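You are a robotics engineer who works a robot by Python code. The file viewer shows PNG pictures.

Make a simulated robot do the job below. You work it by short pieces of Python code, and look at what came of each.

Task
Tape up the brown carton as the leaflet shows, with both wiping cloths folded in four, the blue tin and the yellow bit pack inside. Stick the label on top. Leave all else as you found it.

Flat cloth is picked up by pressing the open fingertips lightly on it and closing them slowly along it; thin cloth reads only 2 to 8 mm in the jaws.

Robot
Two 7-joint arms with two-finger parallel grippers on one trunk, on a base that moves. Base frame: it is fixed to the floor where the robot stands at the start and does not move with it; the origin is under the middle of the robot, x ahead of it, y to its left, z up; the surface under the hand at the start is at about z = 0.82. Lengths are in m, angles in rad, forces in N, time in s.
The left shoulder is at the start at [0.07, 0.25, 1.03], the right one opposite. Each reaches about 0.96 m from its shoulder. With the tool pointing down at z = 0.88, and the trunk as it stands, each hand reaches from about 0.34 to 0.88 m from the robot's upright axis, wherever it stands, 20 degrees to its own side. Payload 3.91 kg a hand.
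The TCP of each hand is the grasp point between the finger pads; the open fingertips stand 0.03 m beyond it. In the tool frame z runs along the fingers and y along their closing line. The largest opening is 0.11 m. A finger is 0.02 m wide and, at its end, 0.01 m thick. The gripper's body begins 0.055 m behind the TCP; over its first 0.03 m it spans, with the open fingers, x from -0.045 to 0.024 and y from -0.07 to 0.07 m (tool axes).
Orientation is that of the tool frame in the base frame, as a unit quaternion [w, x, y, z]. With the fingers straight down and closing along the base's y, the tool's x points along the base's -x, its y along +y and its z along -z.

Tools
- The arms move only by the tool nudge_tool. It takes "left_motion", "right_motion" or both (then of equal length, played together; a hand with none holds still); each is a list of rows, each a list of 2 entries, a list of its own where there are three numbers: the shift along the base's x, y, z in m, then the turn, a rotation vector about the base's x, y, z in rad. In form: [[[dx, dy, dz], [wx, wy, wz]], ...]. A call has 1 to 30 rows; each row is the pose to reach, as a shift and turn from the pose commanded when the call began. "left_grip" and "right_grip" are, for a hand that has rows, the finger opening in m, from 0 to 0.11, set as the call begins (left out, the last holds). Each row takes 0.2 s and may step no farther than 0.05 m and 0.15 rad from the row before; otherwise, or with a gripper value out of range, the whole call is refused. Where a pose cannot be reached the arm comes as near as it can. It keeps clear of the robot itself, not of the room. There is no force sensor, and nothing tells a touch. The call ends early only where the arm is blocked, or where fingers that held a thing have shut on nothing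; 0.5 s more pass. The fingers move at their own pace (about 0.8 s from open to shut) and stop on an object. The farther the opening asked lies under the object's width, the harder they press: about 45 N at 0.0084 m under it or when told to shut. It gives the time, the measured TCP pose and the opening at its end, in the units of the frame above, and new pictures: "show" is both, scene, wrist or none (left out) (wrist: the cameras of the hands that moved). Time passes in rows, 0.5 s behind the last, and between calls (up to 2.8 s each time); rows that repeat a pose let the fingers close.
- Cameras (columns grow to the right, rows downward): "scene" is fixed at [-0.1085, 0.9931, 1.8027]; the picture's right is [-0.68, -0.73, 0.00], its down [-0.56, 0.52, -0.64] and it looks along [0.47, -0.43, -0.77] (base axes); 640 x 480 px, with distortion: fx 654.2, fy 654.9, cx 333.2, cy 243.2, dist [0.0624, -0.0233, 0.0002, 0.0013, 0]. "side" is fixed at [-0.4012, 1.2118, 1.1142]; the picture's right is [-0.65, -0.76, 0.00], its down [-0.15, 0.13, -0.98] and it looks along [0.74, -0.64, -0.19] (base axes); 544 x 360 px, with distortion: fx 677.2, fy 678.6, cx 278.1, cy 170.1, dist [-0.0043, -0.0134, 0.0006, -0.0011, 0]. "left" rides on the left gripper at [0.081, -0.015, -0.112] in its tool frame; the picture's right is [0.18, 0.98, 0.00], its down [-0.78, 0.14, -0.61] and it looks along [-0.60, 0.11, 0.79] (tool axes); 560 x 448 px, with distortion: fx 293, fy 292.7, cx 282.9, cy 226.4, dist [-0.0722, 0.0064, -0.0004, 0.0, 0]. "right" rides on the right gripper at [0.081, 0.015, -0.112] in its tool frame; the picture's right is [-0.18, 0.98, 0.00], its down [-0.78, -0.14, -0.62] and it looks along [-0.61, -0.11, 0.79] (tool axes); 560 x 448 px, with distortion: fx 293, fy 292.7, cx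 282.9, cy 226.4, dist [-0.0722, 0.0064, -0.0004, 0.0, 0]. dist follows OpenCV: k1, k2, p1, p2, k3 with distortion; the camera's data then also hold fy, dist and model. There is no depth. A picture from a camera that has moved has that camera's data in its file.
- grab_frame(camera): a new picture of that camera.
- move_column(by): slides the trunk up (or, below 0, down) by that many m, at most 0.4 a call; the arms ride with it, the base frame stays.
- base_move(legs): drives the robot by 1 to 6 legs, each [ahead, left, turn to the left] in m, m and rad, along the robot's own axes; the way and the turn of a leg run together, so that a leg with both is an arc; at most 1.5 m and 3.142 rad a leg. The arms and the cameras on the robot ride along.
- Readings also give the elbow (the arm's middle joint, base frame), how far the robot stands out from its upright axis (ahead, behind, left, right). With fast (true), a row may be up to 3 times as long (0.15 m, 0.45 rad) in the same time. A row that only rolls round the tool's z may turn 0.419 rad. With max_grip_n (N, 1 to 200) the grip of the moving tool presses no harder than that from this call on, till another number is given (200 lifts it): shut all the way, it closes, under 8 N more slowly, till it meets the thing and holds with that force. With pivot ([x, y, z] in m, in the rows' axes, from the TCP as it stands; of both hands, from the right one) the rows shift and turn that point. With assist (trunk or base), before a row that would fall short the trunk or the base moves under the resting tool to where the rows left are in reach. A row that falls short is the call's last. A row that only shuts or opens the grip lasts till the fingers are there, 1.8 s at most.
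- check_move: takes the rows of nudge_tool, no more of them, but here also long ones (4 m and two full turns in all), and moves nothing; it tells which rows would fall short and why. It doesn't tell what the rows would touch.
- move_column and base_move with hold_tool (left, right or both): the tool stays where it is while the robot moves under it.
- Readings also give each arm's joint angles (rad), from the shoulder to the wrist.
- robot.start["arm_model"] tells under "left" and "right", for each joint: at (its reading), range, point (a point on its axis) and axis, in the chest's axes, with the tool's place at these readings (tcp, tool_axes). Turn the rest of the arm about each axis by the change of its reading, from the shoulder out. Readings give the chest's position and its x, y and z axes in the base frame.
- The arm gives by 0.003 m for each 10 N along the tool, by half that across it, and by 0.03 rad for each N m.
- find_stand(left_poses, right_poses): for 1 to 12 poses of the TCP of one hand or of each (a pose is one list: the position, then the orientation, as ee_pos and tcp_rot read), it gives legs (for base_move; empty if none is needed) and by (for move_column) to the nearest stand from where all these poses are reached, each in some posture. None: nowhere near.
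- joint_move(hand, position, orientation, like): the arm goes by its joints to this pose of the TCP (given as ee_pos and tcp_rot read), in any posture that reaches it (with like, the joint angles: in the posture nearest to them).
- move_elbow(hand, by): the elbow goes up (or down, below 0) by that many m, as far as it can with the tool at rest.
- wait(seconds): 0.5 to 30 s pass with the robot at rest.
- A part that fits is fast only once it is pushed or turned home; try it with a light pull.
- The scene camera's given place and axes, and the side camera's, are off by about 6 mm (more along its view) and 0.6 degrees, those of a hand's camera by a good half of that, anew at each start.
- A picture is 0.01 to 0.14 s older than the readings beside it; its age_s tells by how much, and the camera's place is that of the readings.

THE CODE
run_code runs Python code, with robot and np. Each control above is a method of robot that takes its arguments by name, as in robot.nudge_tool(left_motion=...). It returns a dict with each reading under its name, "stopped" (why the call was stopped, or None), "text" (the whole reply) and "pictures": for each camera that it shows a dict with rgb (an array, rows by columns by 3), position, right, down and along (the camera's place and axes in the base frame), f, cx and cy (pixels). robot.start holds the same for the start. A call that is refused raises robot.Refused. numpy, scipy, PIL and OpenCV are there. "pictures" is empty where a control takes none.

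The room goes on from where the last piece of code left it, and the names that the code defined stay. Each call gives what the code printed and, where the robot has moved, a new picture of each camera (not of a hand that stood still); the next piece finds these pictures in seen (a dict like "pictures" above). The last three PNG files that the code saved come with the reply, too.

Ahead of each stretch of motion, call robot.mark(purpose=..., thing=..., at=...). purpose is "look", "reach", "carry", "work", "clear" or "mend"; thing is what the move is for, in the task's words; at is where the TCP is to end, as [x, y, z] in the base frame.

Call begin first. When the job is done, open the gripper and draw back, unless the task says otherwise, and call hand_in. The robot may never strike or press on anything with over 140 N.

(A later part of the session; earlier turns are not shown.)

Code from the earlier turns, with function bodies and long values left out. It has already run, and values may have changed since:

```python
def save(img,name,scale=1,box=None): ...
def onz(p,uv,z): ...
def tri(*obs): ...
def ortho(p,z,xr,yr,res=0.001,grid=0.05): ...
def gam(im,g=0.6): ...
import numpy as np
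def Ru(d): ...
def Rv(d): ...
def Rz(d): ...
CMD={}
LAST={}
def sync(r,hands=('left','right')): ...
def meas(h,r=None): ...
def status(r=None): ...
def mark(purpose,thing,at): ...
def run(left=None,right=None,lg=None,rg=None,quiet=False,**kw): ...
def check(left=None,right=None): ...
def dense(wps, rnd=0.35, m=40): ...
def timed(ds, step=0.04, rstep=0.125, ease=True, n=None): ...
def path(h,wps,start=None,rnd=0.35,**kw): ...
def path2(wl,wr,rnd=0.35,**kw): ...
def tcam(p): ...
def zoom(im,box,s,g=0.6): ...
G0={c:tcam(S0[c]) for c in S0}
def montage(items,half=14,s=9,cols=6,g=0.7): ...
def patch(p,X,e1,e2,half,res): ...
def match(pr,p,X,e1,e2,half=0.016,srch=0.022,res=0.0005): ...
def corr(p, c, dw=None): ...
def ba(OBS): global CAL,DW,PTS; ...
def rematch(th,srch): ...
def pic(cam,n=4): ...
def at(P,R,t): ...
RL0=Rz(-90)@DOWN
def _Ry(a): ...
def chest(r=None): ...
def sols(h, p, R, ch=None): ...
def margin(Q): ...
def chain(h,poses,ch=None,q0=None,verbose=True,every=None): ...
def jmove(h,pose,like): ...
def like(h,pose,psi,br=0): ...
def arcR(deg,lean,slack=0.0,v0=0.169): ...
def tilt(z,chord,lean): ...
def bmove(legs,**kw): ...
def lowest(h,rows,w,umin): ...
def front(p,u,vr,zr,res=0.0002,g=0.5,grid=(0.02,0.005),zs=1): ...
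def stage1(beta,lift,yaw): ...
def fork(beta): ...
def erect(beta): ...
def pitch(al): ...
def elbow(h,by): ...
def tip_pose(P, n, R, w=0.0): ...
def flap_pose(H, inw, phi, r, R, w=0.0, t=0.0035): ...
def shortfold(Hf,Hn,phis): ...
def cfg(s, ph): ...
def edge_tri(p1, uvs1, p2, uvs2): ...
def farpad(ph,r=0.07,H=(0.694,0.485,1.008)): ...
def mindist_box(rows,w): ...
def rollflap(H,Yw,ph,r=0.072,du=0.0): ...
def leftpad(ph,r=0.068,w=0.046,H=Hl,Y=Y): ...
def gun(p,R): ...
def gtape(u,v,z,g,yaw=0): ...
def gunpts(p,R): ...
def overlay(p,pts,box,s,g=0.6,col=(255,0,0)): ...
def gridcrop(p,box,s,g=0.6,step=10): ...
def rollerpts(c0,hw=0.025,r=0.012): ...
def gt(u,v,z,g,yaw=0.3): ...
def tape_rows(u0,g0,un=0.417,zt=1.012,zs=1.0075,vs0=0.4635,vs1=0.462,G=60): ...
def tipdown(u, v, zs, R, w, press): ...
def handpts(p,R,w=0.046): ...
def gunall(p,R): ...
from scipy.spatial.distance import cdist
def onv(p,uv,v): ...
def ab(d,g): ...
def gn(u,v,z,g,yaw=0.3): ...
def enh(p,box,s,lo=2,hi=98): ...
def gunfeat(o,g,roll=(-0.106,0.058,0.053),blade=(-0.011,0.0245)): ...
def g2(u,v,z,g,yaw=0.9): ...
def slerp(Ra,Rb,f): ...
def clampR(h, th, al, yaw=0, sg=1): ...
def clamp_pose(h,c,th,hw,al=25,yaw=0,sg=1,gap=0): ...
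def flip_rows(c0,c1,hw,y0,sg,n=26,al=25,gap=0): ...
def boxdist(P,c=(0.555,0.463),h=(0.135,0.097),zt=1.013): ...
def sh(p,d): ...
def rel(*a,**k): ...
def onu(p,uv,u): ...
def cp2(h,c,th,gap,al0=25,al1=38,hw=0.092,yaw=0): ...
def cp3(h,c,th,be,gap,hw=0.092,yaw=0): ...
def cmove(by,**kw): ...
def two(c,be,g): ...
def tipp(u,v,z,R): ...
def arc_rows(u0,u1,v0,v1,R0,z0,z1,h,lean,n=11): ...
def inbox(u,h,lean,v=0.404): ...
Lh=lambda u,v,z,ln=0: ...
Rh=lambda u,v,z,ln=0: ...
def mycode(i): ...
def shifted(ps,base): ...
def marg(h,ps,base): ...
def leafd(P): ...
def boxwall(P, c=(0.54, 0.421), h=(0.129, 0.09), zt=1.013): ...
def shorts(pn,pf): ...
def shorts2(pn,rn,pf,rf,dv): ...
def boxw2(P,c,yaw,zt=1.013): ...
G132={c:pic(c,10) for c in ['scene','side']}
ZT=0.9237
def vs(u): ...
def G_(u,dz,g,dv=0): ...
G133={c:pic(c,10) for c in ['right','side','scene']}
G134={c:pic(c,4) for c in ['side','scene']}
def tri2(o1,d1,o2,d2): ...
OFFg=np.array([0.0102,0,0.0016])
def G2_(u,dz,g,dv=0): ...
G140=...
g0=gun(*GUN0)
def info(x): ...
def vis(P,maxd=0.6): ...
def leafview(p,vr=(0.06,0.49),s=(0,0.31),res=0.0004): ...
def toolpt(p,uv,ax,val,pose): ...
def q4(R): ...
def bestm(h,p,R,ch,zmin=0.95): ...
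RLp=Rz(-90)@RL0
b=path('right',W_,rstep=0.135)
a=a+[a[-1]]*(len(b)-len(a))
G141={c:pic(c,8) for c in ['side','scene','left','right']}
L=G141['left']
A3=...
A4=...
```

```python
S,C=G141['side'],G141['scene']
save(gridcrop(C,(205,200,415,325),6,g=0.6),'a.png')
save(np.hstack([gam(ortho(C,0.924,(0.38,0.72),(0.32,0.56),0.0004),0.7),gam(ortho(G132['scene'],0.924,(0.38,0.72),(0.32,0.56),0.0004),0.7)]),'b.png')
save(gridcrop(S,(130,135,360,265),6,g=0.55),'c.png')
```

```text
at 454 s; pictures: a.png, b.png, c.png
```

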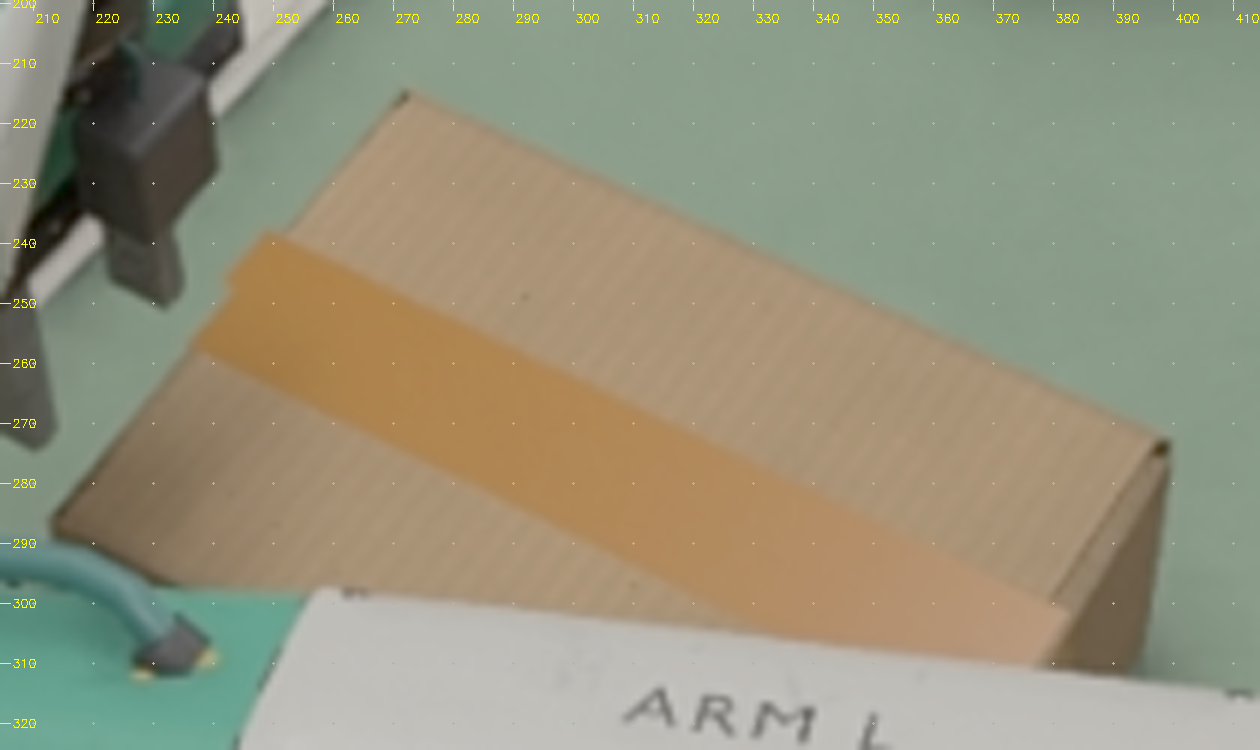

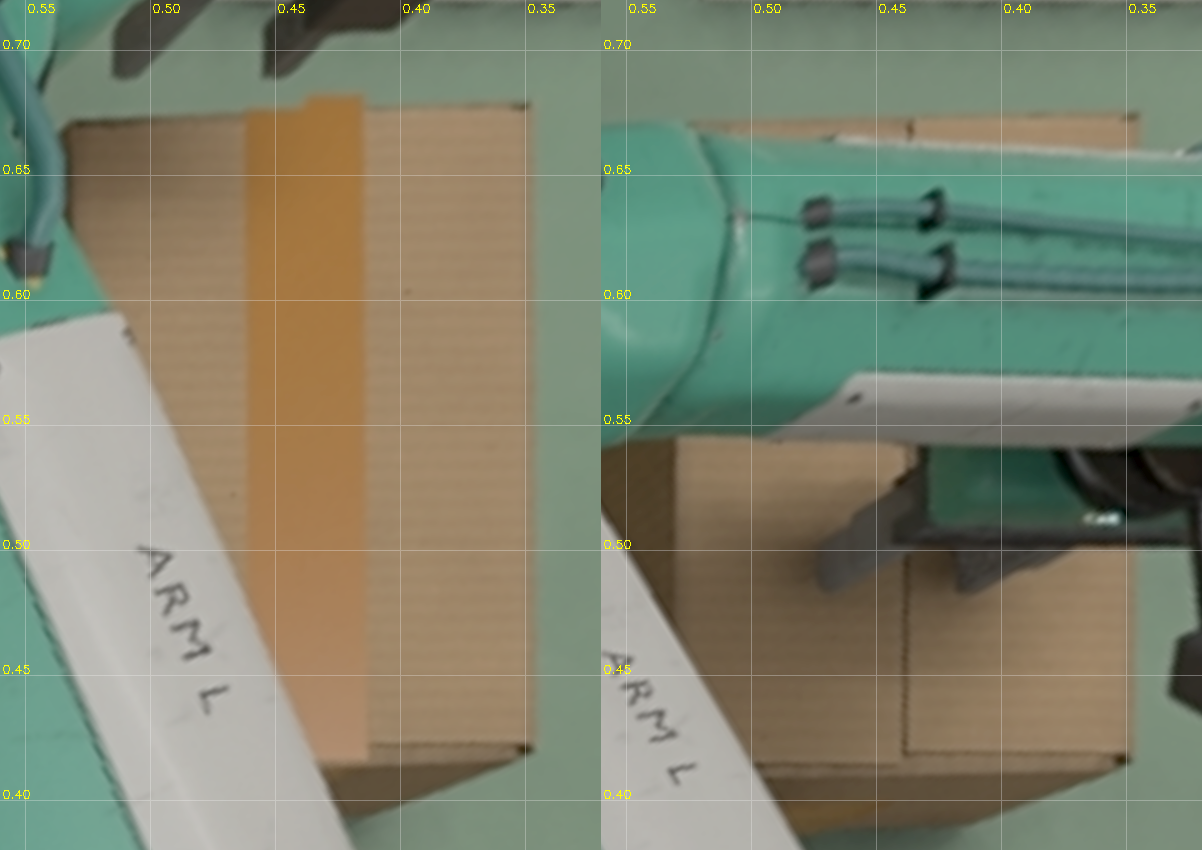

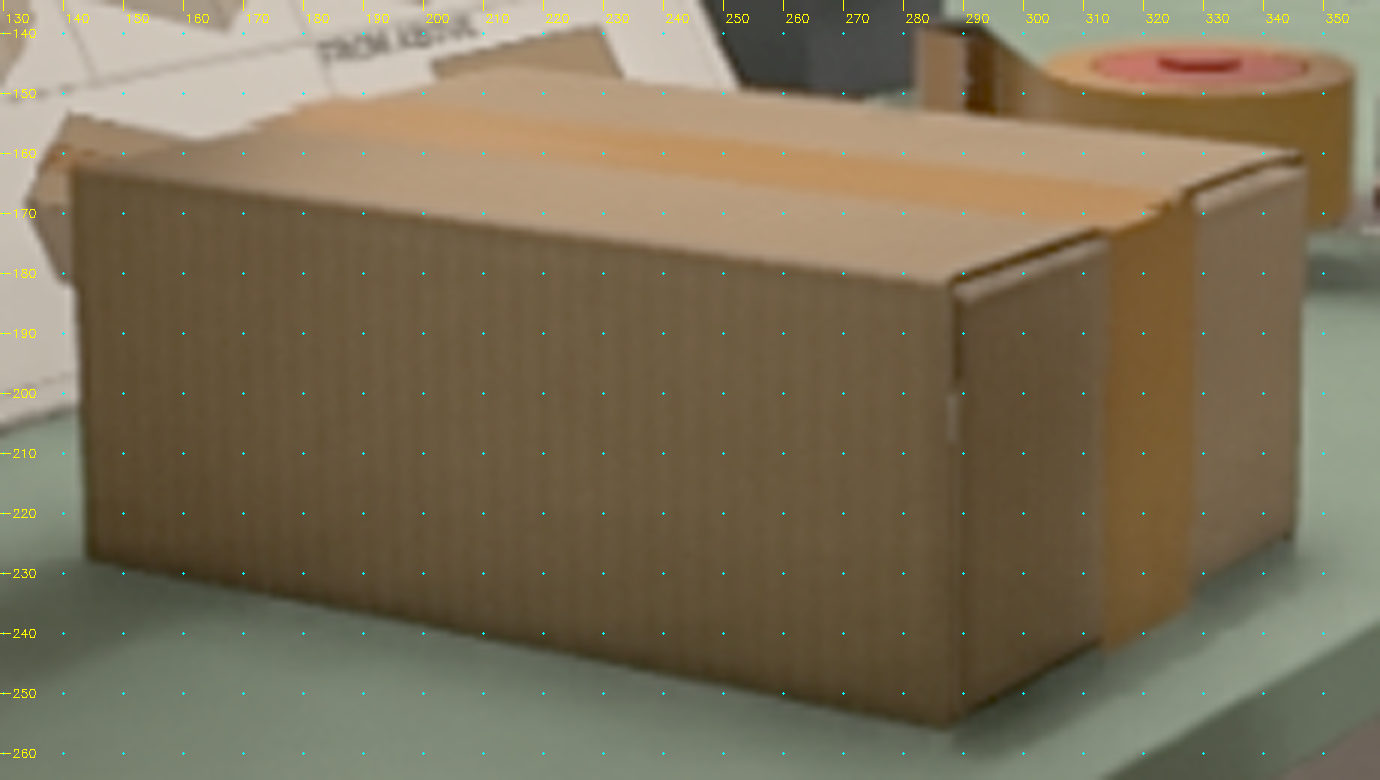

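```python
def vs(u): return 0.4385-(0.672-u)*0.004
YW=0.7;DC0=np.array([-0.0005,-0.001,-0.003])
def G2_(u,dz,g,dv=0):
    q=np.array([u,vs(u)+dv+0.0007,ZT+dz])+Rv(-g)@OFFg+DC0*np.clip(g/50,0,1)
    return gtape(q[0],q[1],q[2],g,YW)
H_=G2_(0.704,0.030,-8)
pr,Rr_=CMD['right']
W_=[(pr+[-0.003,0.004,0.05],Rr_),((0.51,0.055,1.04),slerp(Rr_,H_[1],0.35)),((0.585,0.16,1.14),slerp(Rr_,H_[1],0.8)),((0.715,0.29,1.18),H_[1]),H_]
b=path('right',W_,rstep=0.14)
F1=[G2_(0.703,-0.005,-8),G2_(0.701,-0.033,-8),G2_(0.696,-0.045,-8),G2_(0.688,-0.047,-8),G2_(0.682,-0.047,-8)]
F2=[G2_(0.6815,-0.046,-8),G2_(0.6815,-0.038,-8),G2_(0.6815,-0.029,-8),G2_(0.6815,-0.020,-8),G2_(0.682,-0.011,-8),G2_(0.683,-0.002,-8),G2_(0.680,0.006,-7),G2_(0.673,0.0105,-6),G2_(0.657,0.0105,-4),G2_(0.635,0.0105,-1),G2_(0.612,0.0105,2)]
RLc=Ru(-25)@RLp
plc=tipdown(0.648,0.501,0.9215,RLc,0.0,0.006);print(plc[0])
pl0,Rl0=CMD['left']
a=path('left',[(plc[0]+np.array([0.003,0.0,0.03]),RLc),(plc[0]+np.array([0,0.0,0.012]),RLc),plc],rstep=0.09);print(len(a),len(b))
A=handpts(*plc,0.0)
def info(x):
    P=gunall(*x);GA=np.vstack([P,handpts(*x,0.022)])
    return x[0].round(3).tolist(),round(float(cdist(A,GA).min()),3),round(float(boxdist(P,(0.547,0.438),(0.131,0.092),0.925)),3),round(float(np.min(leafd(GA))),3),round(float(GA[:,2].min()),3)
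for x in b[::3]+b[-4:]+F1+F2[::2]: print(info(x))
print(np.min(leafd(A)),check(a,b)['text'][:80]);print(check(None,b[::3]+[H_]+F1+F2)['text'][:200])
chain('left',a,q0=np.array(LAST['r']['left_joint angles']),every=5);chain('right',b+F1+F2,q0=np.array(LAST['r']['right_joint angles']),every=8);
```

```text
[0.648  0.5137 0.9469]
7 25
([0.506, -0.001, 0.896], 0.383, 0.237, 0.082, 0.854)
([0.506, 0.021, 0.967], 0.366, 0.228, 0.106, 0.886)
([0.511, 0.049, 1.023], 0.351, 0.223, 0.13, 0.886)
([0.531, 0.084, 1.068], 0.326, 0.213, 0.149, 0.883)
([0.56, 0.124, 1.106], 0.298, 0.197, 0.171, 0.888)
([0.596, 0.17, 1.14], 0.264, 0.165, 0.178, 0.91)
([0.675, 0.25, 1.168], 0.196, 0.078, 0.138, 0.942)
([0.737, 0.345, 1.172], 0.091, 0.028, 0.095, 0.953)
([0.772, 0.432, 1.16], 0.033, 0.026, 0.059, 0.94)
([0.737, 0.345, 1.172], 0.091, 0.028, 0.095, 0.953)
([0.751, 0.38, 1.167], 0.056, 0.023, 0.08, 0.948)
([0.765, 0.416, 1.162], 0.033, 0.024, 0.066, 0.943)
([0.772, 0.432, 1.16], 0.033, 0.026, 0.059, 0.94)
([0.771, 0.432, 1.125], 0.036, 0.013, 0.043, 0.905)
([0.769, 0.432, 1.097], 0.039, 0.011, 0.032, 0.877)
([0.764, 0.431, 1.085], 0.035, 0.006, 0.031, 0.865)
([0.756, 0.431, 1.083], 0.028, 0.0, 0.037, 0.863)
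([0.75, 0.431, 1.083], 0.023, 0.0, 0.042, 0.863)
([0.749, 0.431, 1.084], 0.022, 0.0, 0.043, 0.864)
([0.749, 0.431, 1.101], 0.02, 0.0, 0.051, 0.881)
([0.75, 0.431, 1.119], 0.017, 0.0, 0.059, 0.899)
([0.744, 0.431, 1.137], 0.011, 0.0, 0.071, 0.917)
([0.71, 0.431, 1.145], 0.009, 0.0, 0.099, 0.922)
([0.643, 0.431, 1.149], 0.009, 0.0, 0.152, 0.922)
every row is in reach
0.13742960280325509 every row is in reach
every row is in reach
every row is in reach
left branch None cost 0.1 min margin 0.62 at 6
    0 [0.66 0.51 1.  ] [ 1.48  0.45 -1.82  1.43  1.55 -1.23 -2.13] psi 100 el [0.46 0.8  1.3 ]
    5 [0.65 0.51 0.96] [ 1.31  0.61 -1.71  1.47  1.7  -0.93 -2.37] psi 95 el [0.42 0.86 1.25]
    6 [0.65 0.51 0.95] [ 1.29  0.6  -1.72  1.45  1.69 -0.91 -2.38] psi 95 el [0.42 0.86 1.24]
right branch None cost 4.1 min margin 0.21 at 11
    0 [ 0.51 -0.    0.9 ] [ 0.74  0.92 -1.08  1.57  1.19 -1.7   0.27] psi 80 el [ 0.25 -0.16  1.16]
    8 [0.52 0.07 1.05] [ 1.49  0.9  -1.97  1.34  2.53 -1.69  0.55] psi 110 el [ 0.34 -0.15  1.31]
    16 [0.62 0.2  1.15] [ 0.64  0.51 -0.42  1.28  2.42 -1.59  1.69] psi 40 el [ 0.3  -0.04  1.07]
    24 [0.77 0.43 1.16] [ 0.94  0.04 -0.59  0.73  2.43 -1.23  1.58] psi 29 el [0.41 0.14 1.12]
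    32 [0.75 0.43 1.1 ] [ 0.84  0.02 -0.53  0.71  2.36 -1.29  1.52] psi 25 el [0.39 0.15 1.09]
    40 [0.64 0.43 1.15] [ 0.6   0.15 -0.52  1.33  2.26 -1.1   1.61] psi 25 el [0.31 0.1  1.02]
at 454 s; pictures: scene, side
```

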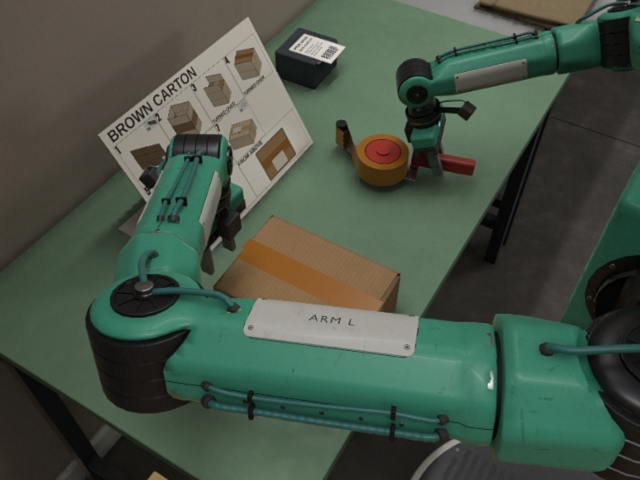

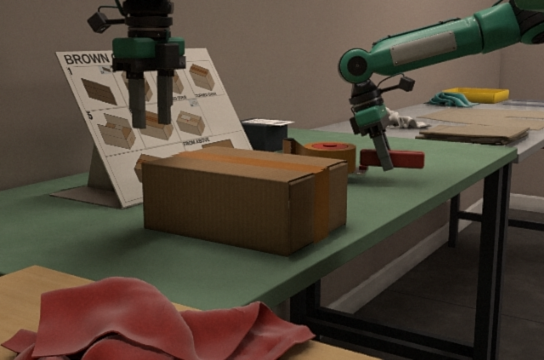

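```python
RLc=Ru(-29)@RLp
plc=tipdown(0.648,0.501,0.9215,RLc,0.0,0.006)
a=path('left',[(plc[0]+np.array([0.003,0.0,0.03]),RLc),(plc[0]+np.array([0,0.0,0.012]),RLc),plc],rstep=0.09)
c=check(a,b+F1)['text']
if c.startswith('every'):
    mark('mend','tape gun: second strip, from the far end wall',F1[-1][0])
    run(a,b+F1,lg=0.0)
    G142={c:pic(c,8) for c in ['side','scene','left']}
    print(gunpts(*meas('right'))[1]-Rv(8)@OFFg)
    save(gam(G142['left']['rgb'],0.55),'a.png',2)
```

```text
every row is in reach
t 459.9 stopped: None base [0.0103 0.4106] -1.35 chest z 1.3419
  left [0.6472 0.5176 0.9515] err [-0.8  2.   4.9] rot [-0.9 -0.5  0. ] w 0.0 q [ 1.25  0.64 -1.67  1.47  1.74 -0.87 -2.45] elb [0.41 0.87 1.24]
  right [0.7495 0.4335 1.0829] err [-0.2  2.  -0. ] rot [ 0.4 -2.1  0.3] w 0.0219 q [ 0.87  0.01 -0.58  0.63  2.43 -1.33  1.42] elb [0.39 0.16 1.1 ]
[0.6892 0.4425 0.8748]
at 460 s; pictures: scene, right, left, side, a.png
```

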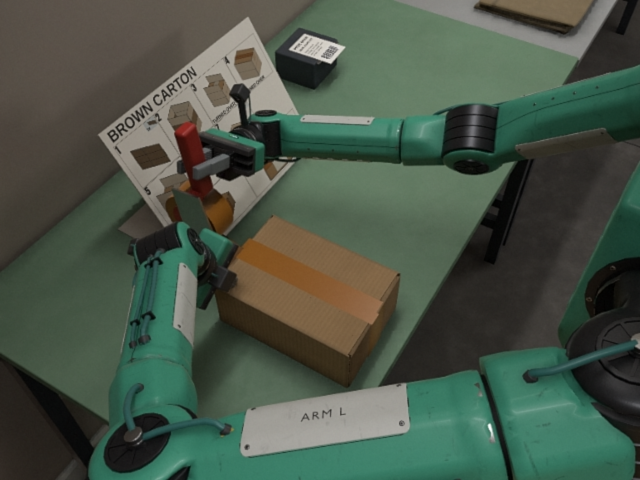

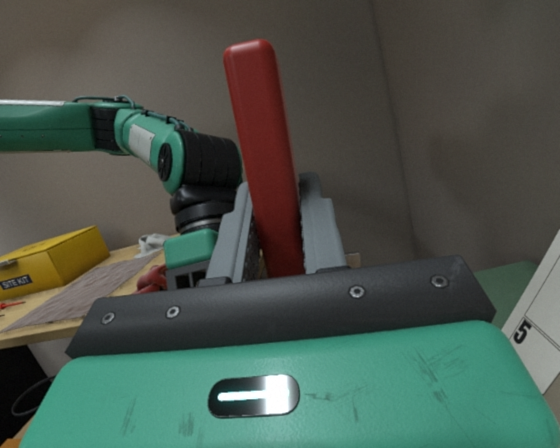

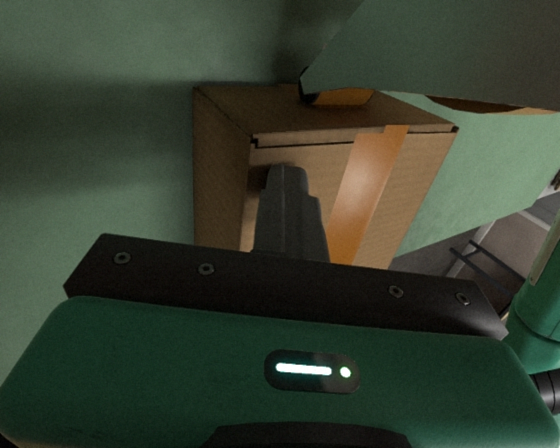

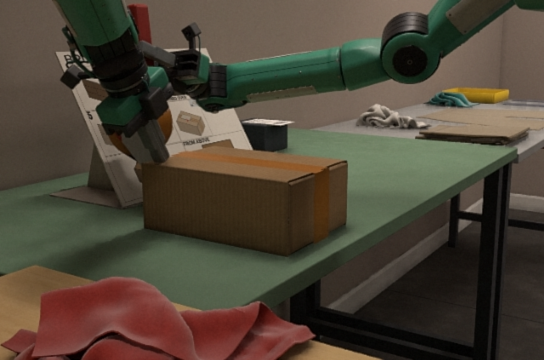

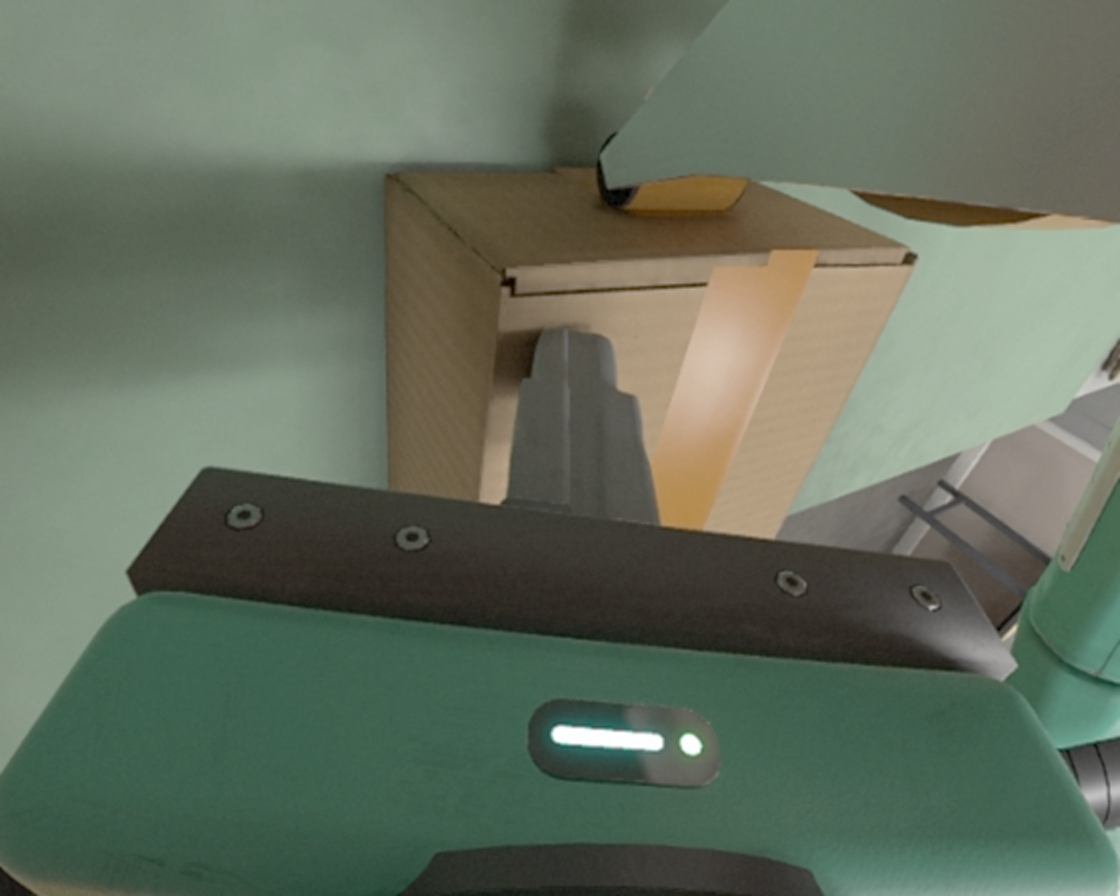

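```python
F2=[G2_(0.680,-0.047,-8),G2_(0.680,-0.039,-8),G2_(0.680,-0.030,-8),G2_(0.680,-0.021,-8),G2_(0.6805,-0.012,-8),G2_(0.682,-0.003,-8),G2_(0.680,0.006,-7),G2_(0.673,0.0105,-6),G2_(0.657,0.0105,-4),G2_(0.640,0.0105,-1)]
mark('mend','tape gun: second strip, up the far end wall',F2[-1][0])
run(None,F2)
G143={c:pic(c,8) for c in ['side','scene','left']}
save(np.vstack([gridcrop(G142['left'],(180,70,470,170),5,g=0.5),gridcrop(G143['left'],(180,70,470,170),5,g=0.5)]),'a.png')
```

```text
t 462.4 stopped: None base [0.0103 0.4106] -1.35 chest z 1.3415
  left [0.6471 0.5175 0.9516] err [-0.9  2.   5. ] rot [-0.9 -0.7 -0.1] w 0.0 q [ 1.25  0.64 -1.67  1.47  1.74 -0.87 -2.45] elb [0.41 0.87 1.24]
  right [0.6804 0.4332 1.1506] err [-1.6  2.3  3.5] rot [0.4 0.2 0.1] w 0.0219 q [ 0.7   0.16 -0.6   1.19  2.38 -1.1   1.58] elb [0.34 0.1  1.05]
at 462 s; pictures: scene, right, side, a.png
```

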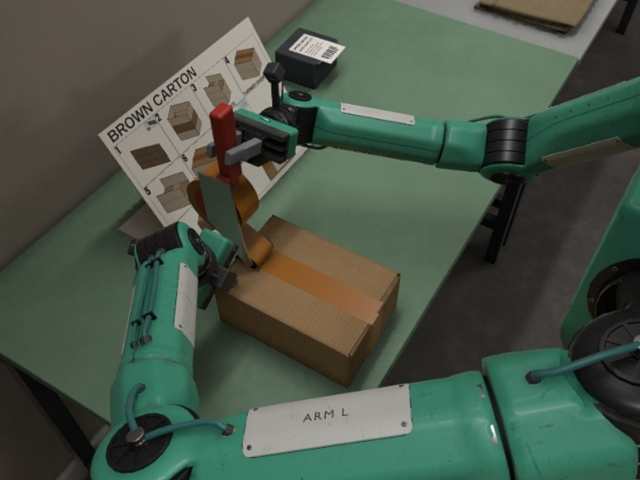

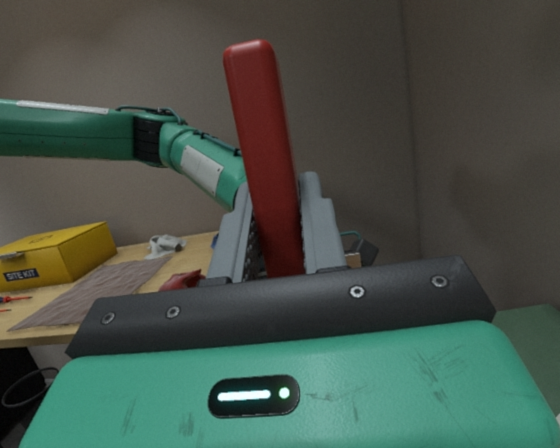

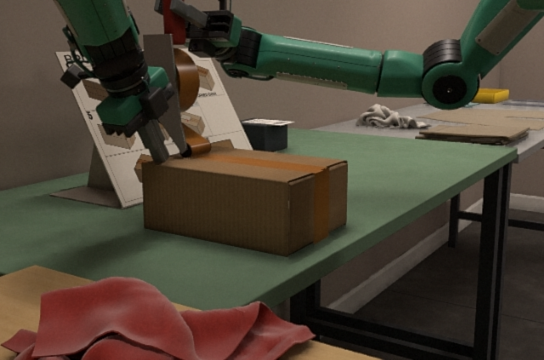

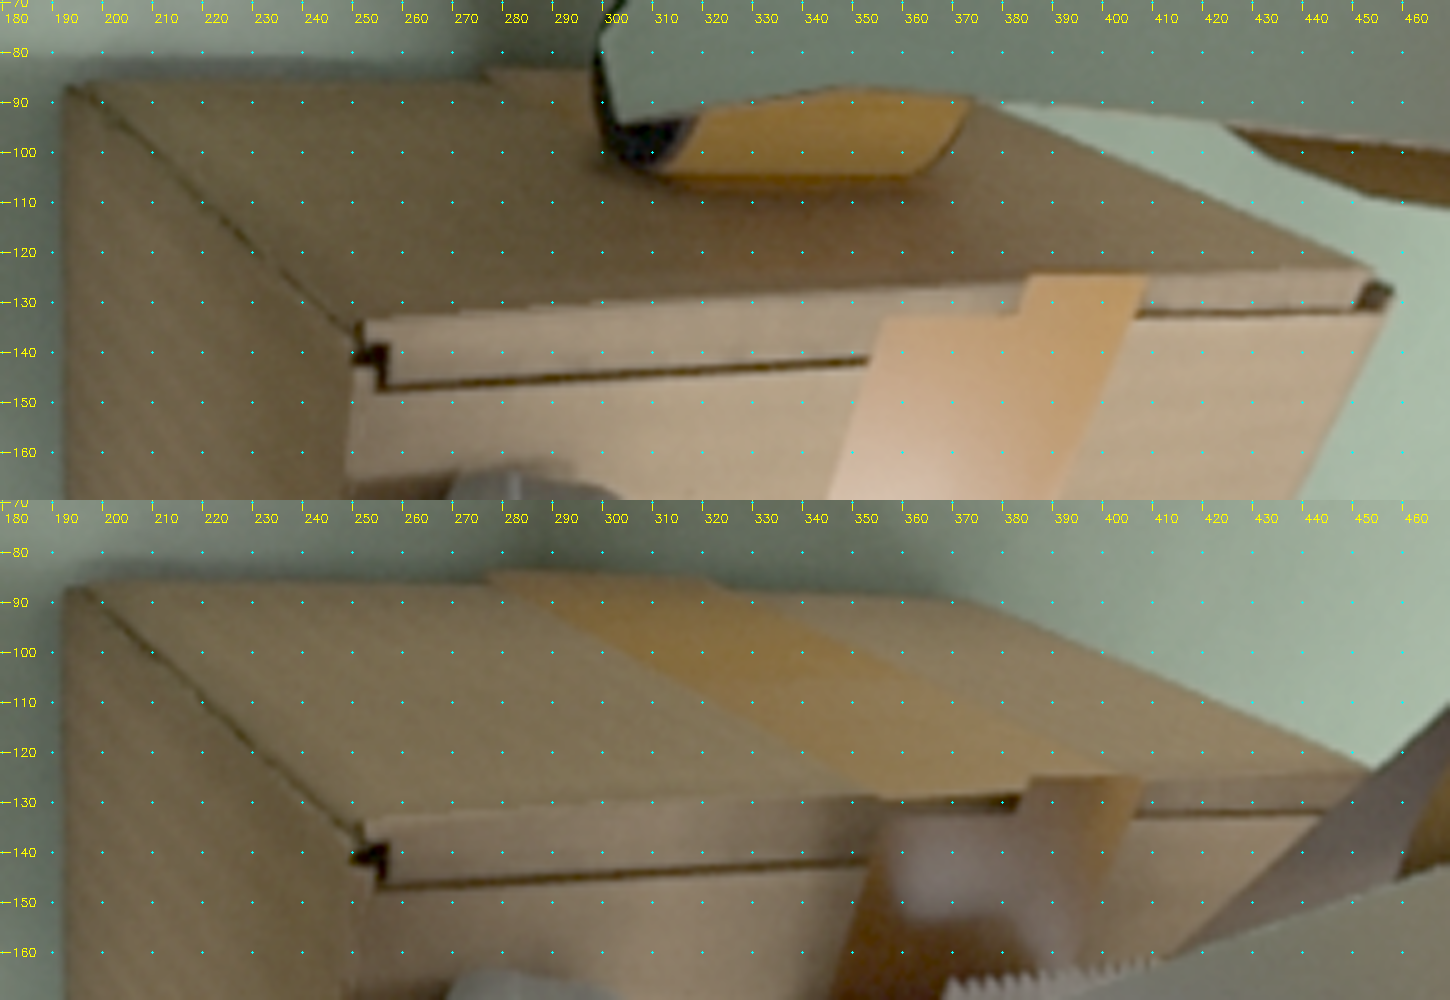

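```python
RLh=Ru(-20)@Rz(0.3)@RL0
pl=tipdown(0.520,0.505,0.9215,RLh,0.046,0.0065)
p0,R0=CMD['left']
wl=path('left',[(p0+np.array([-0.002,0.006,0.022]),R0),(np.array([0.585,0.535,0.975]),slerp(R0,RLh,0.5)),(pl[0]+np.array([0.002,0.005,0.022]),RLh),pl],rstep=0.14)
GA=np.vstack([gunall(*CMD['right']),handpts(*CMD['right'],0.022)])
print(len(wl),[round(float(cdist(handpts(*w),GA).min()),3) for w in wl],[round(float(handpts(*w)[:,2].min()),3) for w in wl])
R3=[G2_(0.640+(0.430-0.640)*f,0.0105-0.0045*f,-1+51*f) for f in np.arange(1,9)/8]
R4=[G2_(0.418,0.007,52),G2_(0.407,0.007,53),G2_(0.400,0.001,54),G2_(0.399,-0.007,54),G2_(0.405,-0.011,54),G2_(0.4085,-0.022,54),G2_(0.4085,-0.038,54),G2_(0.4085,-0.053,54)]
R8=[G2_(0.4085,-0.053,48),G2_(0.4095,-0.053,43),G2_(0.4115,-0.053,39),G2_(0.4125,-0.053,36)]
R9=[G2_(0.4115,-0.060,36),G2_(0.4035,-0.063,36),G2_(0.392,-0.062,38),G2_(0.380,-0.058,41)]
print([round(float(cdist(handpts(*pl),np.vstack([gunall(*t),handpts(*t,0.022)])).min()),3) for t in R3])
c=check(wl,None)['text']
if c.startswith('every') and min(cdist(handpts(*w),GA).min() for w in wl)>0.008:
    mark('reach','brown carton: hold it steady by the left flap',pl[0])
    run(wl,None,lg=0.046)
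    print(check(None,R3+R4+R8+R9)['text'])
    G144={c:pic(c,6) for c in ['side','scene']}
    save(np.hstack([gam(ortho(G144['scene'],0.924,(0.38,0.72),(0.32,0.56),0.0004),0.7),gam(ortho(G141['scene'],0.924,(0.38,0.72),(0.32,0.56),0.0004),0.7)]),'b.png')
```

```text
14 [0.007, 0.012, 0.016, 0.021, 0.026, 0.031, 0.035, 0.039, 0.04, 0.042, 0.045, 0.048, 0.053, 0.052] [0.923, 0.926, 0.927, 0.929, 0.93, 0.932, 0.933, 0.934, 0.934, 0.935, 0.936, 0.936, 0.932, 0.915]
[0.026, 0.023, 0.026, 0.024, 0.024, 0.024, 0.027, 0.038]
every row is in reach
at 462 s; pictures: scene, side
```

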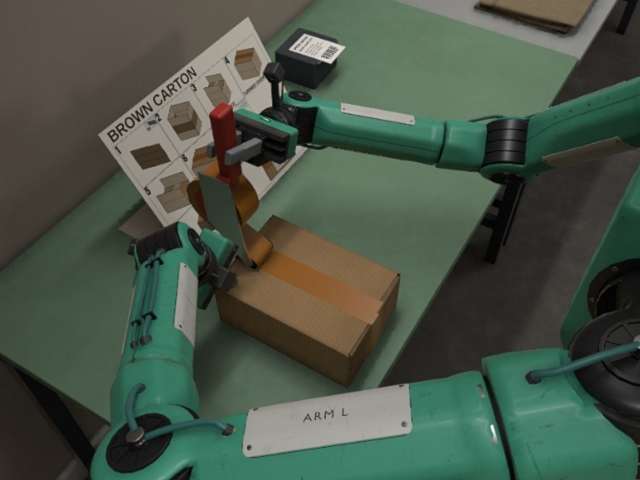

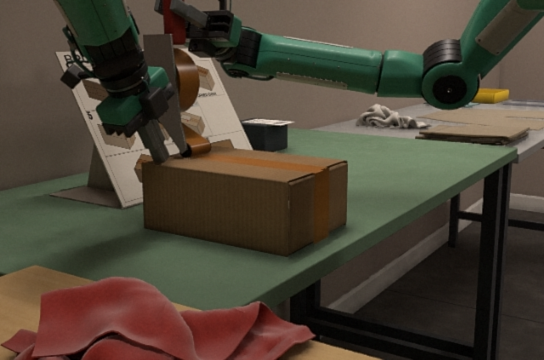

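```python
wl=path('left',[(p0+np.array([-0.003,0.008,0.028]),R0),(np.array([0.585,0.535,0.982]),slerp(R0,RLh,0.5)),(pl[0]+np.array([0.002,0.005,0.024]),RLh),pl],rstep=0.14)
print(len(wl),[round(float(cdist(handpts(*w),GA).min()),3) for w in wl],[round(float(handpts(*w)[:,2].min()),3) for w in wl])
mark('reach','brown carton: hold it steady by the left flap',pl[0])
run(wl[:4],None,quiet=True)
run(wl[4:],None,lg=0.046)
print(check(None,R3+R4+R8+R9)['text'])
G144={c:pic(c,6) for c in ['side','scene']}
save(np.hstack([gam(ortho(G144['scene'],0.924,(0.38,0.72),(0.32,0.56),0.0004),0.7),gam(ortho(G141['scene'],0.924,(0.38,0.72),(0.32,0.56),0.0004),0.7)]),'b.png')
```

```text
14 [0.008, 0.014, 0.017, 0.022, 0.028, 0.032, 0.035, 0.038, 0.04, 0.041, 0.045, 0.049, 0.053, 0.052] [0.924, 0.932, 0.933, 0.935, 0.937, 0.938, 0.939, 0.94, 0.94, 0.939, 0.939, 0.939, 0.932, 0.915]
t 466.6 stopped: None base [0.0103 0.4107] -1.23 chest z 1.3421
  left [0.5197 0.5186 0.9541] err [-0.3  3.3  7.4] rot [ 0.5 -0.2 -0.1] w 0.0459 q [ 1.32  0.74 -1.82  1.9   1.37 -0.92 -0.37] elb [0.39 0.91 1.26]
  right [0.6798 0.4345 1.1506] err [-2.3  3.5  3.5] rot [ 0.1 -0.2  0.4] w 0.0219 q [ 0.7   0.16 -0.6   1.18  2.38 -1.1   1.57] elb [0.34 0.1  1.05]
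every row is in reach
every row is in reach
at 467 s; pictures: scene, left, side, b.png
```

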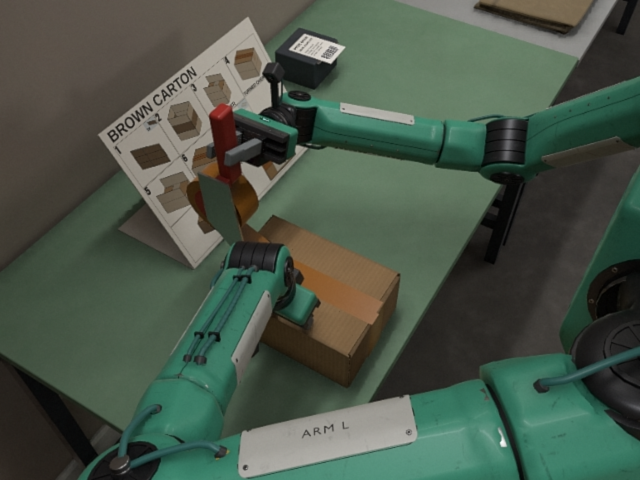

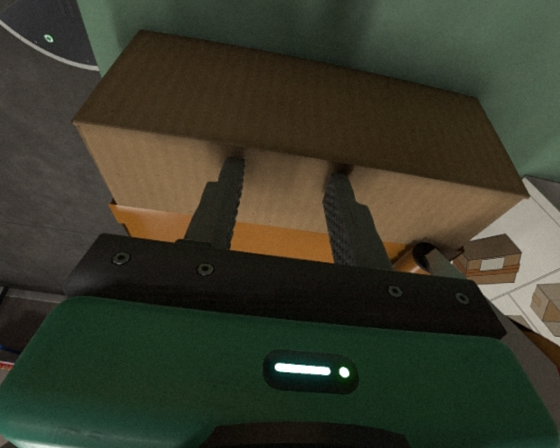

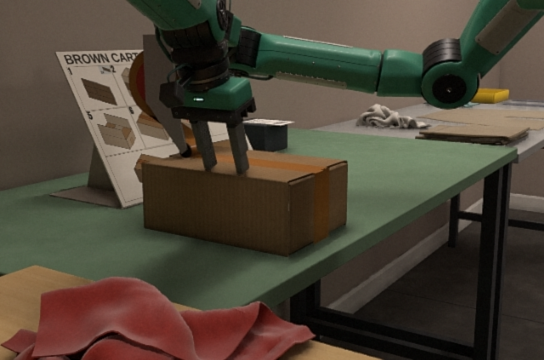

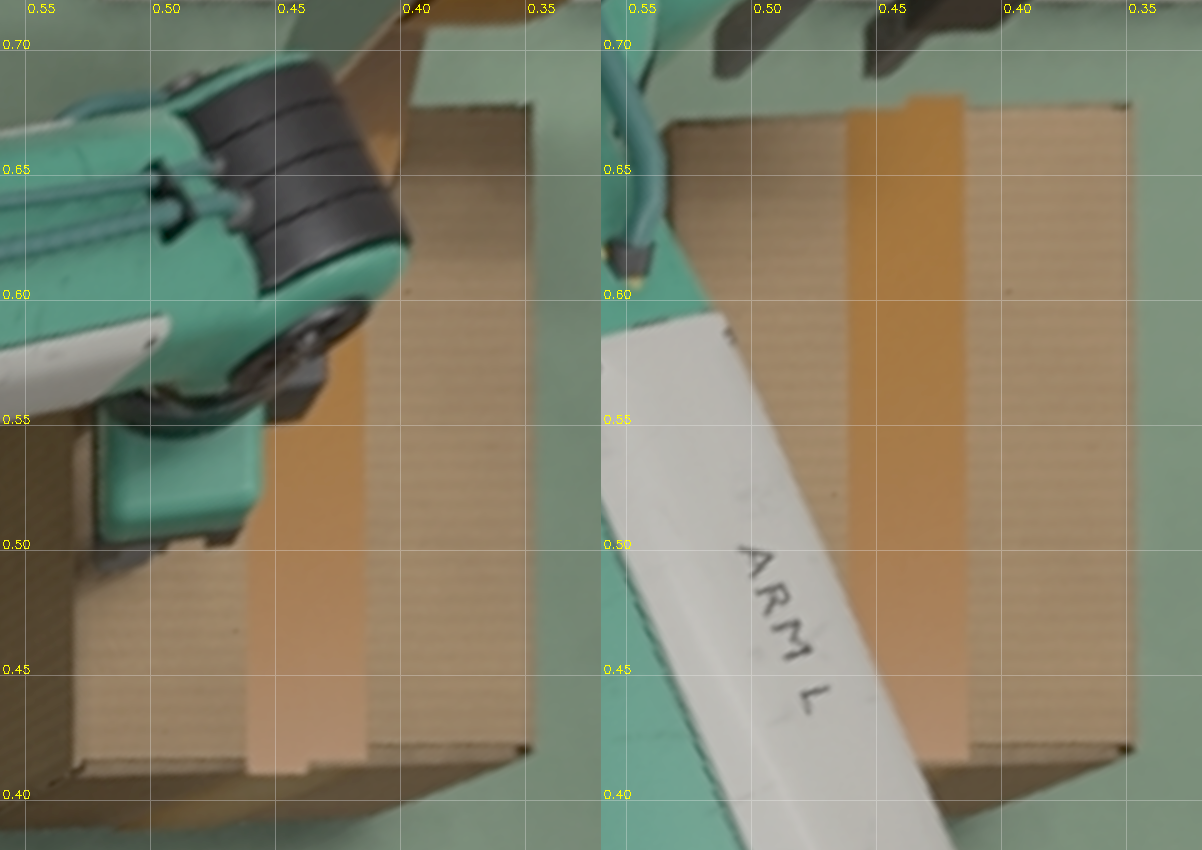

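```python
mark('work','tape gun: lay tape along the top seam and cut it',R8[-1][0])
run(None,R3+R4+R8)
run(None,R9)
G145={c:pic(c,10) for c in ['side','scene','left']}
save(np.hstack([gridcrop(G140['side'],(280,140,370,255),8,g=0.5),gridcrop(G145['side'],(280,140,370,255),8,g=0.5)]),'a.png')
save(np.hstack([gridcrop(G145['scene'],(340,285,420,375),9,g=0.55),gridcrop(G145['left'],(50,120,140,255),6,g=0.55)]),'b.png')
```

```text
Traceback (most recent call last):
  File "code296", line 2, in <module>
    run(None,R3+R4+R8)
    ~~~^^^^^^^^^^^^^^^
Refused: row 1 steps farther than a row can; nothing moved
at 467 s; pictures: scene, side
```

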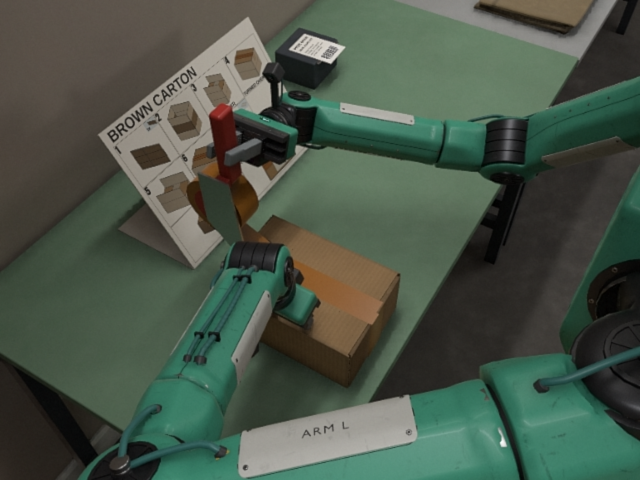

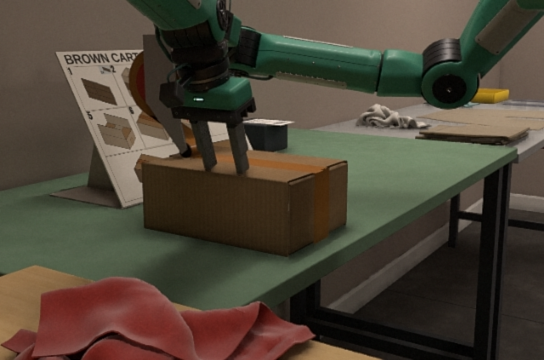

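```python
print(CMD['right'][0],meas('right')[0])
R3=[G2_(0.640+(0.430-0.640)*f,0.0105-0.0045*f,-1+51*f) for f in np.arange(1,12)/11]
mark('work','tape gun: lay tape along the top seam and cut it',R8[-1][0])
run(None,R3+R4+R8)
run(None,R9)
G145={c:pic(c,10) for c in ['side','scene','left']}
save(np.hstack([gridcrop(G140['side'],(280,140,370,255),8,g=0.5),gridcrop(G145['side'],(280,140,370,255),8,g=0.5)]),'a.png')
save(np.hstack([gridcrop(G145['scene'],(340,285,420,375),9,g=0.55),gridcrop(G145['left'],(50,120,140,255),6,g=0.55)]),'b.png')
```

```text
[0.682  0.431  1.1471] [0.6798 0.4345 1.1506]
t 471.6 stopped: None base [0.0101 0.4106] -1.35 chest z 1.3418
  left [0.5201 0.518  0.9541] err [0.1 2.7 7.4] rot [ 0.6 -0.2 -0.1] w 0.0456 q [ 1.32  0.74 -1.82  1.89  1.38 -0.92 -0.38] elb [0.39 0.9  1.26]
  right [0.3108 0.4296 1.0663] err [-6.8  1.9  2.5] rot [-0.2  1.8  1.2] w 0.0222 q [-0.02  0.42 -0.67  2.03  2.12 -1.03  0.96] elb [0.08 0.   0.97]
t 473.5 stopped: None base [0.0103 0.4106] -1.35 chest z 1.3416
  left [0.52   0.5177 0.9541] err [-0.   2.4  7.4] rot [ 0.6  0.  -0.3] w 0.0453 q [ 1.32  0.74 -1.82  1.89  1.38 -0.92 -0.38] elb [0.39 0.9  1.26]
  right [0.2662 0.4272 1.0493] err [-2.2 -0.1 -0.2] rot [-0.  -0.6  0.8] w 0.0219 q [-0.13  0.45 -0.68  2.08  2.06 -1.05  0.8 ] elb [ 0.04 -0.01  0.98]
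at 474 s; pictures: scene, right, side, a.png, b.png
```

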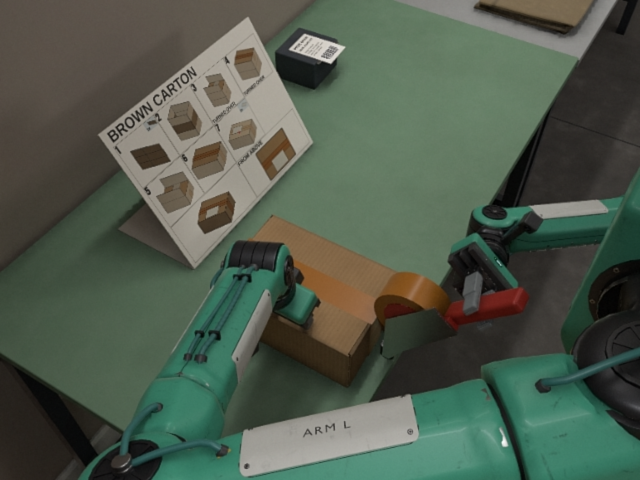

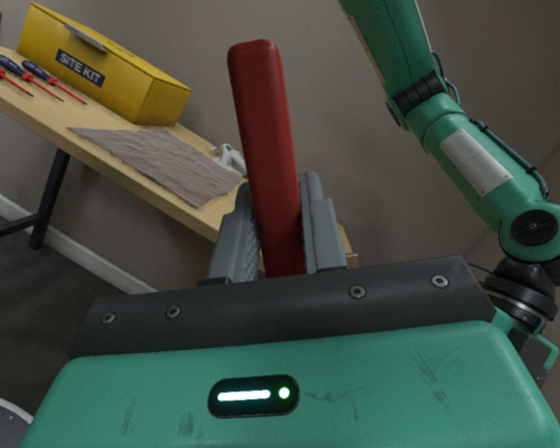

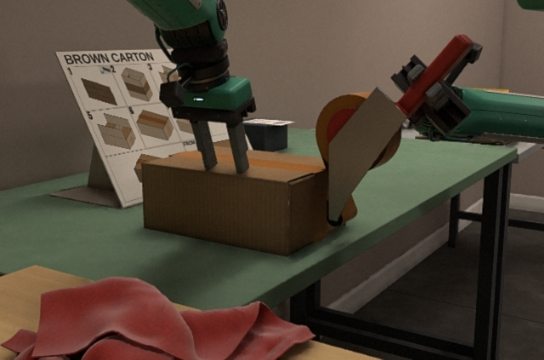

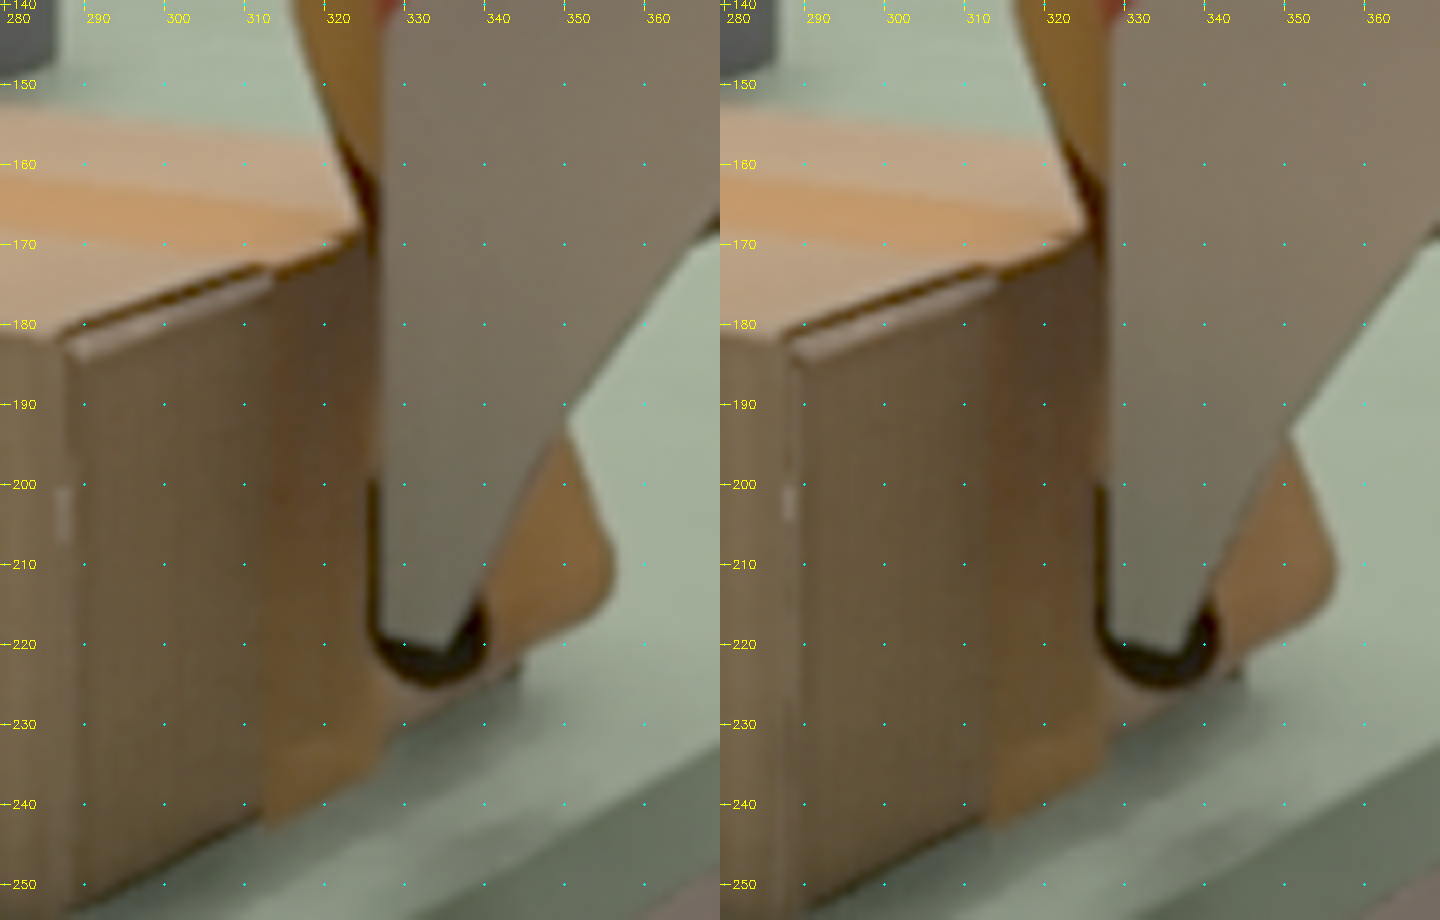

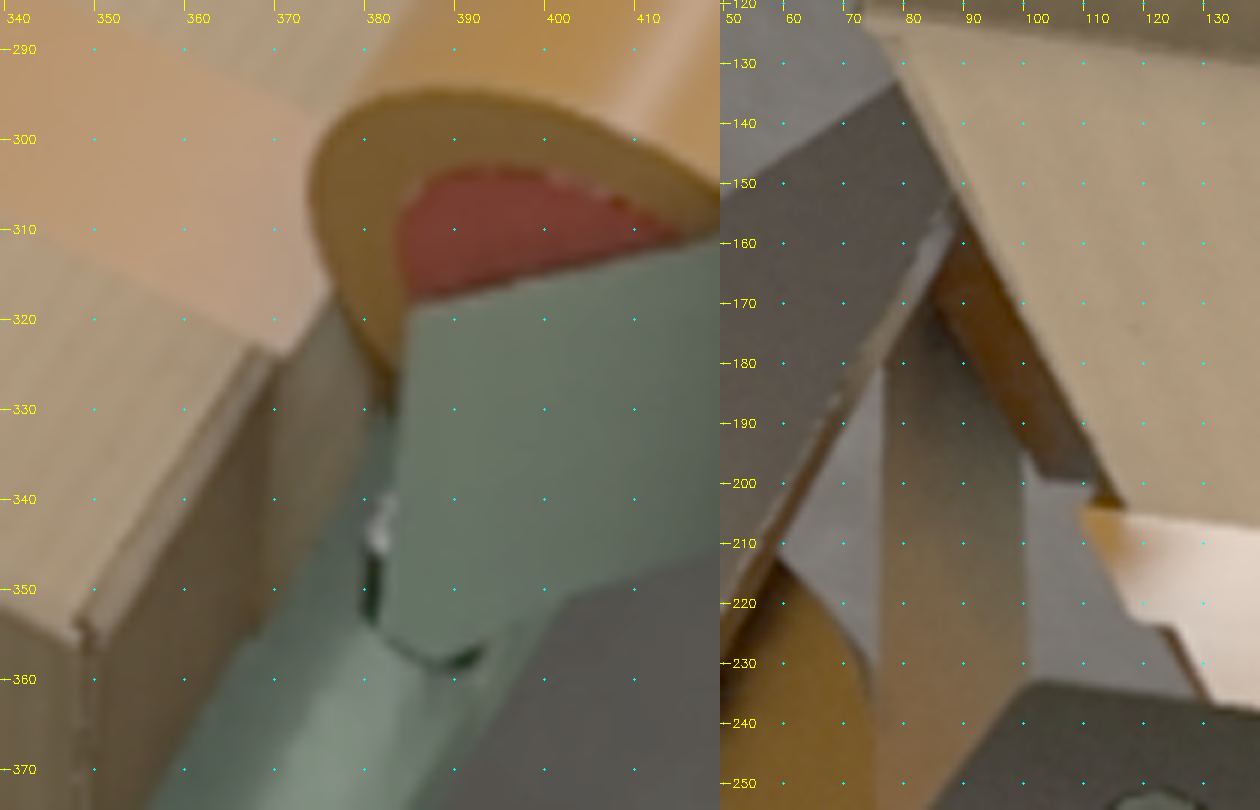

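```python
pl0,Rl0=CMD['left'];pr,Rr_=CMD['right']
a=path('left',[(pl0+np.array([0,0.008,0.032]),Rl0),(np.array([0.56,0.535,1.025]),RL0)],rstep=0.08,step=0.02)
g1=(g0[0]+np.array([0,0.006,0]),g0[1])
W_=[(pr+np.array([-0.005,-0.025,0.05]),Rr_),((0.285,0.33,1.14),slerp(Rr_,g1[1],0.06)),((0.40,0.16,1.105),slerp(Rr_,g1[1],0.46)),((0.485,0.045,1.0),slerp(Rr_,g1[1],0.85)),(g1[0]+[0,0,0.06],g1[1]),(g1[0]+[0,0,0.018],g1[1])]
b=path('right',W_,rstep=0.135)+[(g1[0]+[0,0,z],g1[1]) for z in (0.007,0.001,-0.0005)]
print(len(a),len(b))
c=check(a,b)['text']
if c.startswith('every'):
    mark('carry','tape gun: back to its place',b[-1][0])
    run(a,b)
    G146={c:pic(c,8) for c in ['side','scene','left']}
    save(np.hstack([gam(ortho(G0['scene'],0.865,(0.38,0.78),(-0.12,0.16),0.0006),0.7),gam(ortho(G146['scene'],0.865,(0.38,0.78),(-0.12,0.16),0.0006),0.7)]),'b.png')
```

```text
7 22
every row is in reach
t 479.0 stopped: None base [0.0103 0.4106] -1.35 chest z 1.3422
  left [0.5586 0.536  1.0241] err [-1.4  1.  -0.9] rot [ 0.4 -0.1 -0.5] w 0.0459 q [ 1.52  0.62 -1.85  1.84  1.44 -1.29 -0.31] elb [0.43 0.87 1.32]
  right [0.5055 0.0017 0.8565] err [-1.3 -1.4  0.5] rot [-0.2 -0.1  0.3] w 0.0219 q [ 0.75  0.9  -1.18  1.5   1.18 -1.61  0.26] elb [ 0.26 -0.15  1.15]
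at 479 s; pictures: scene, right, left, side, b.png
```

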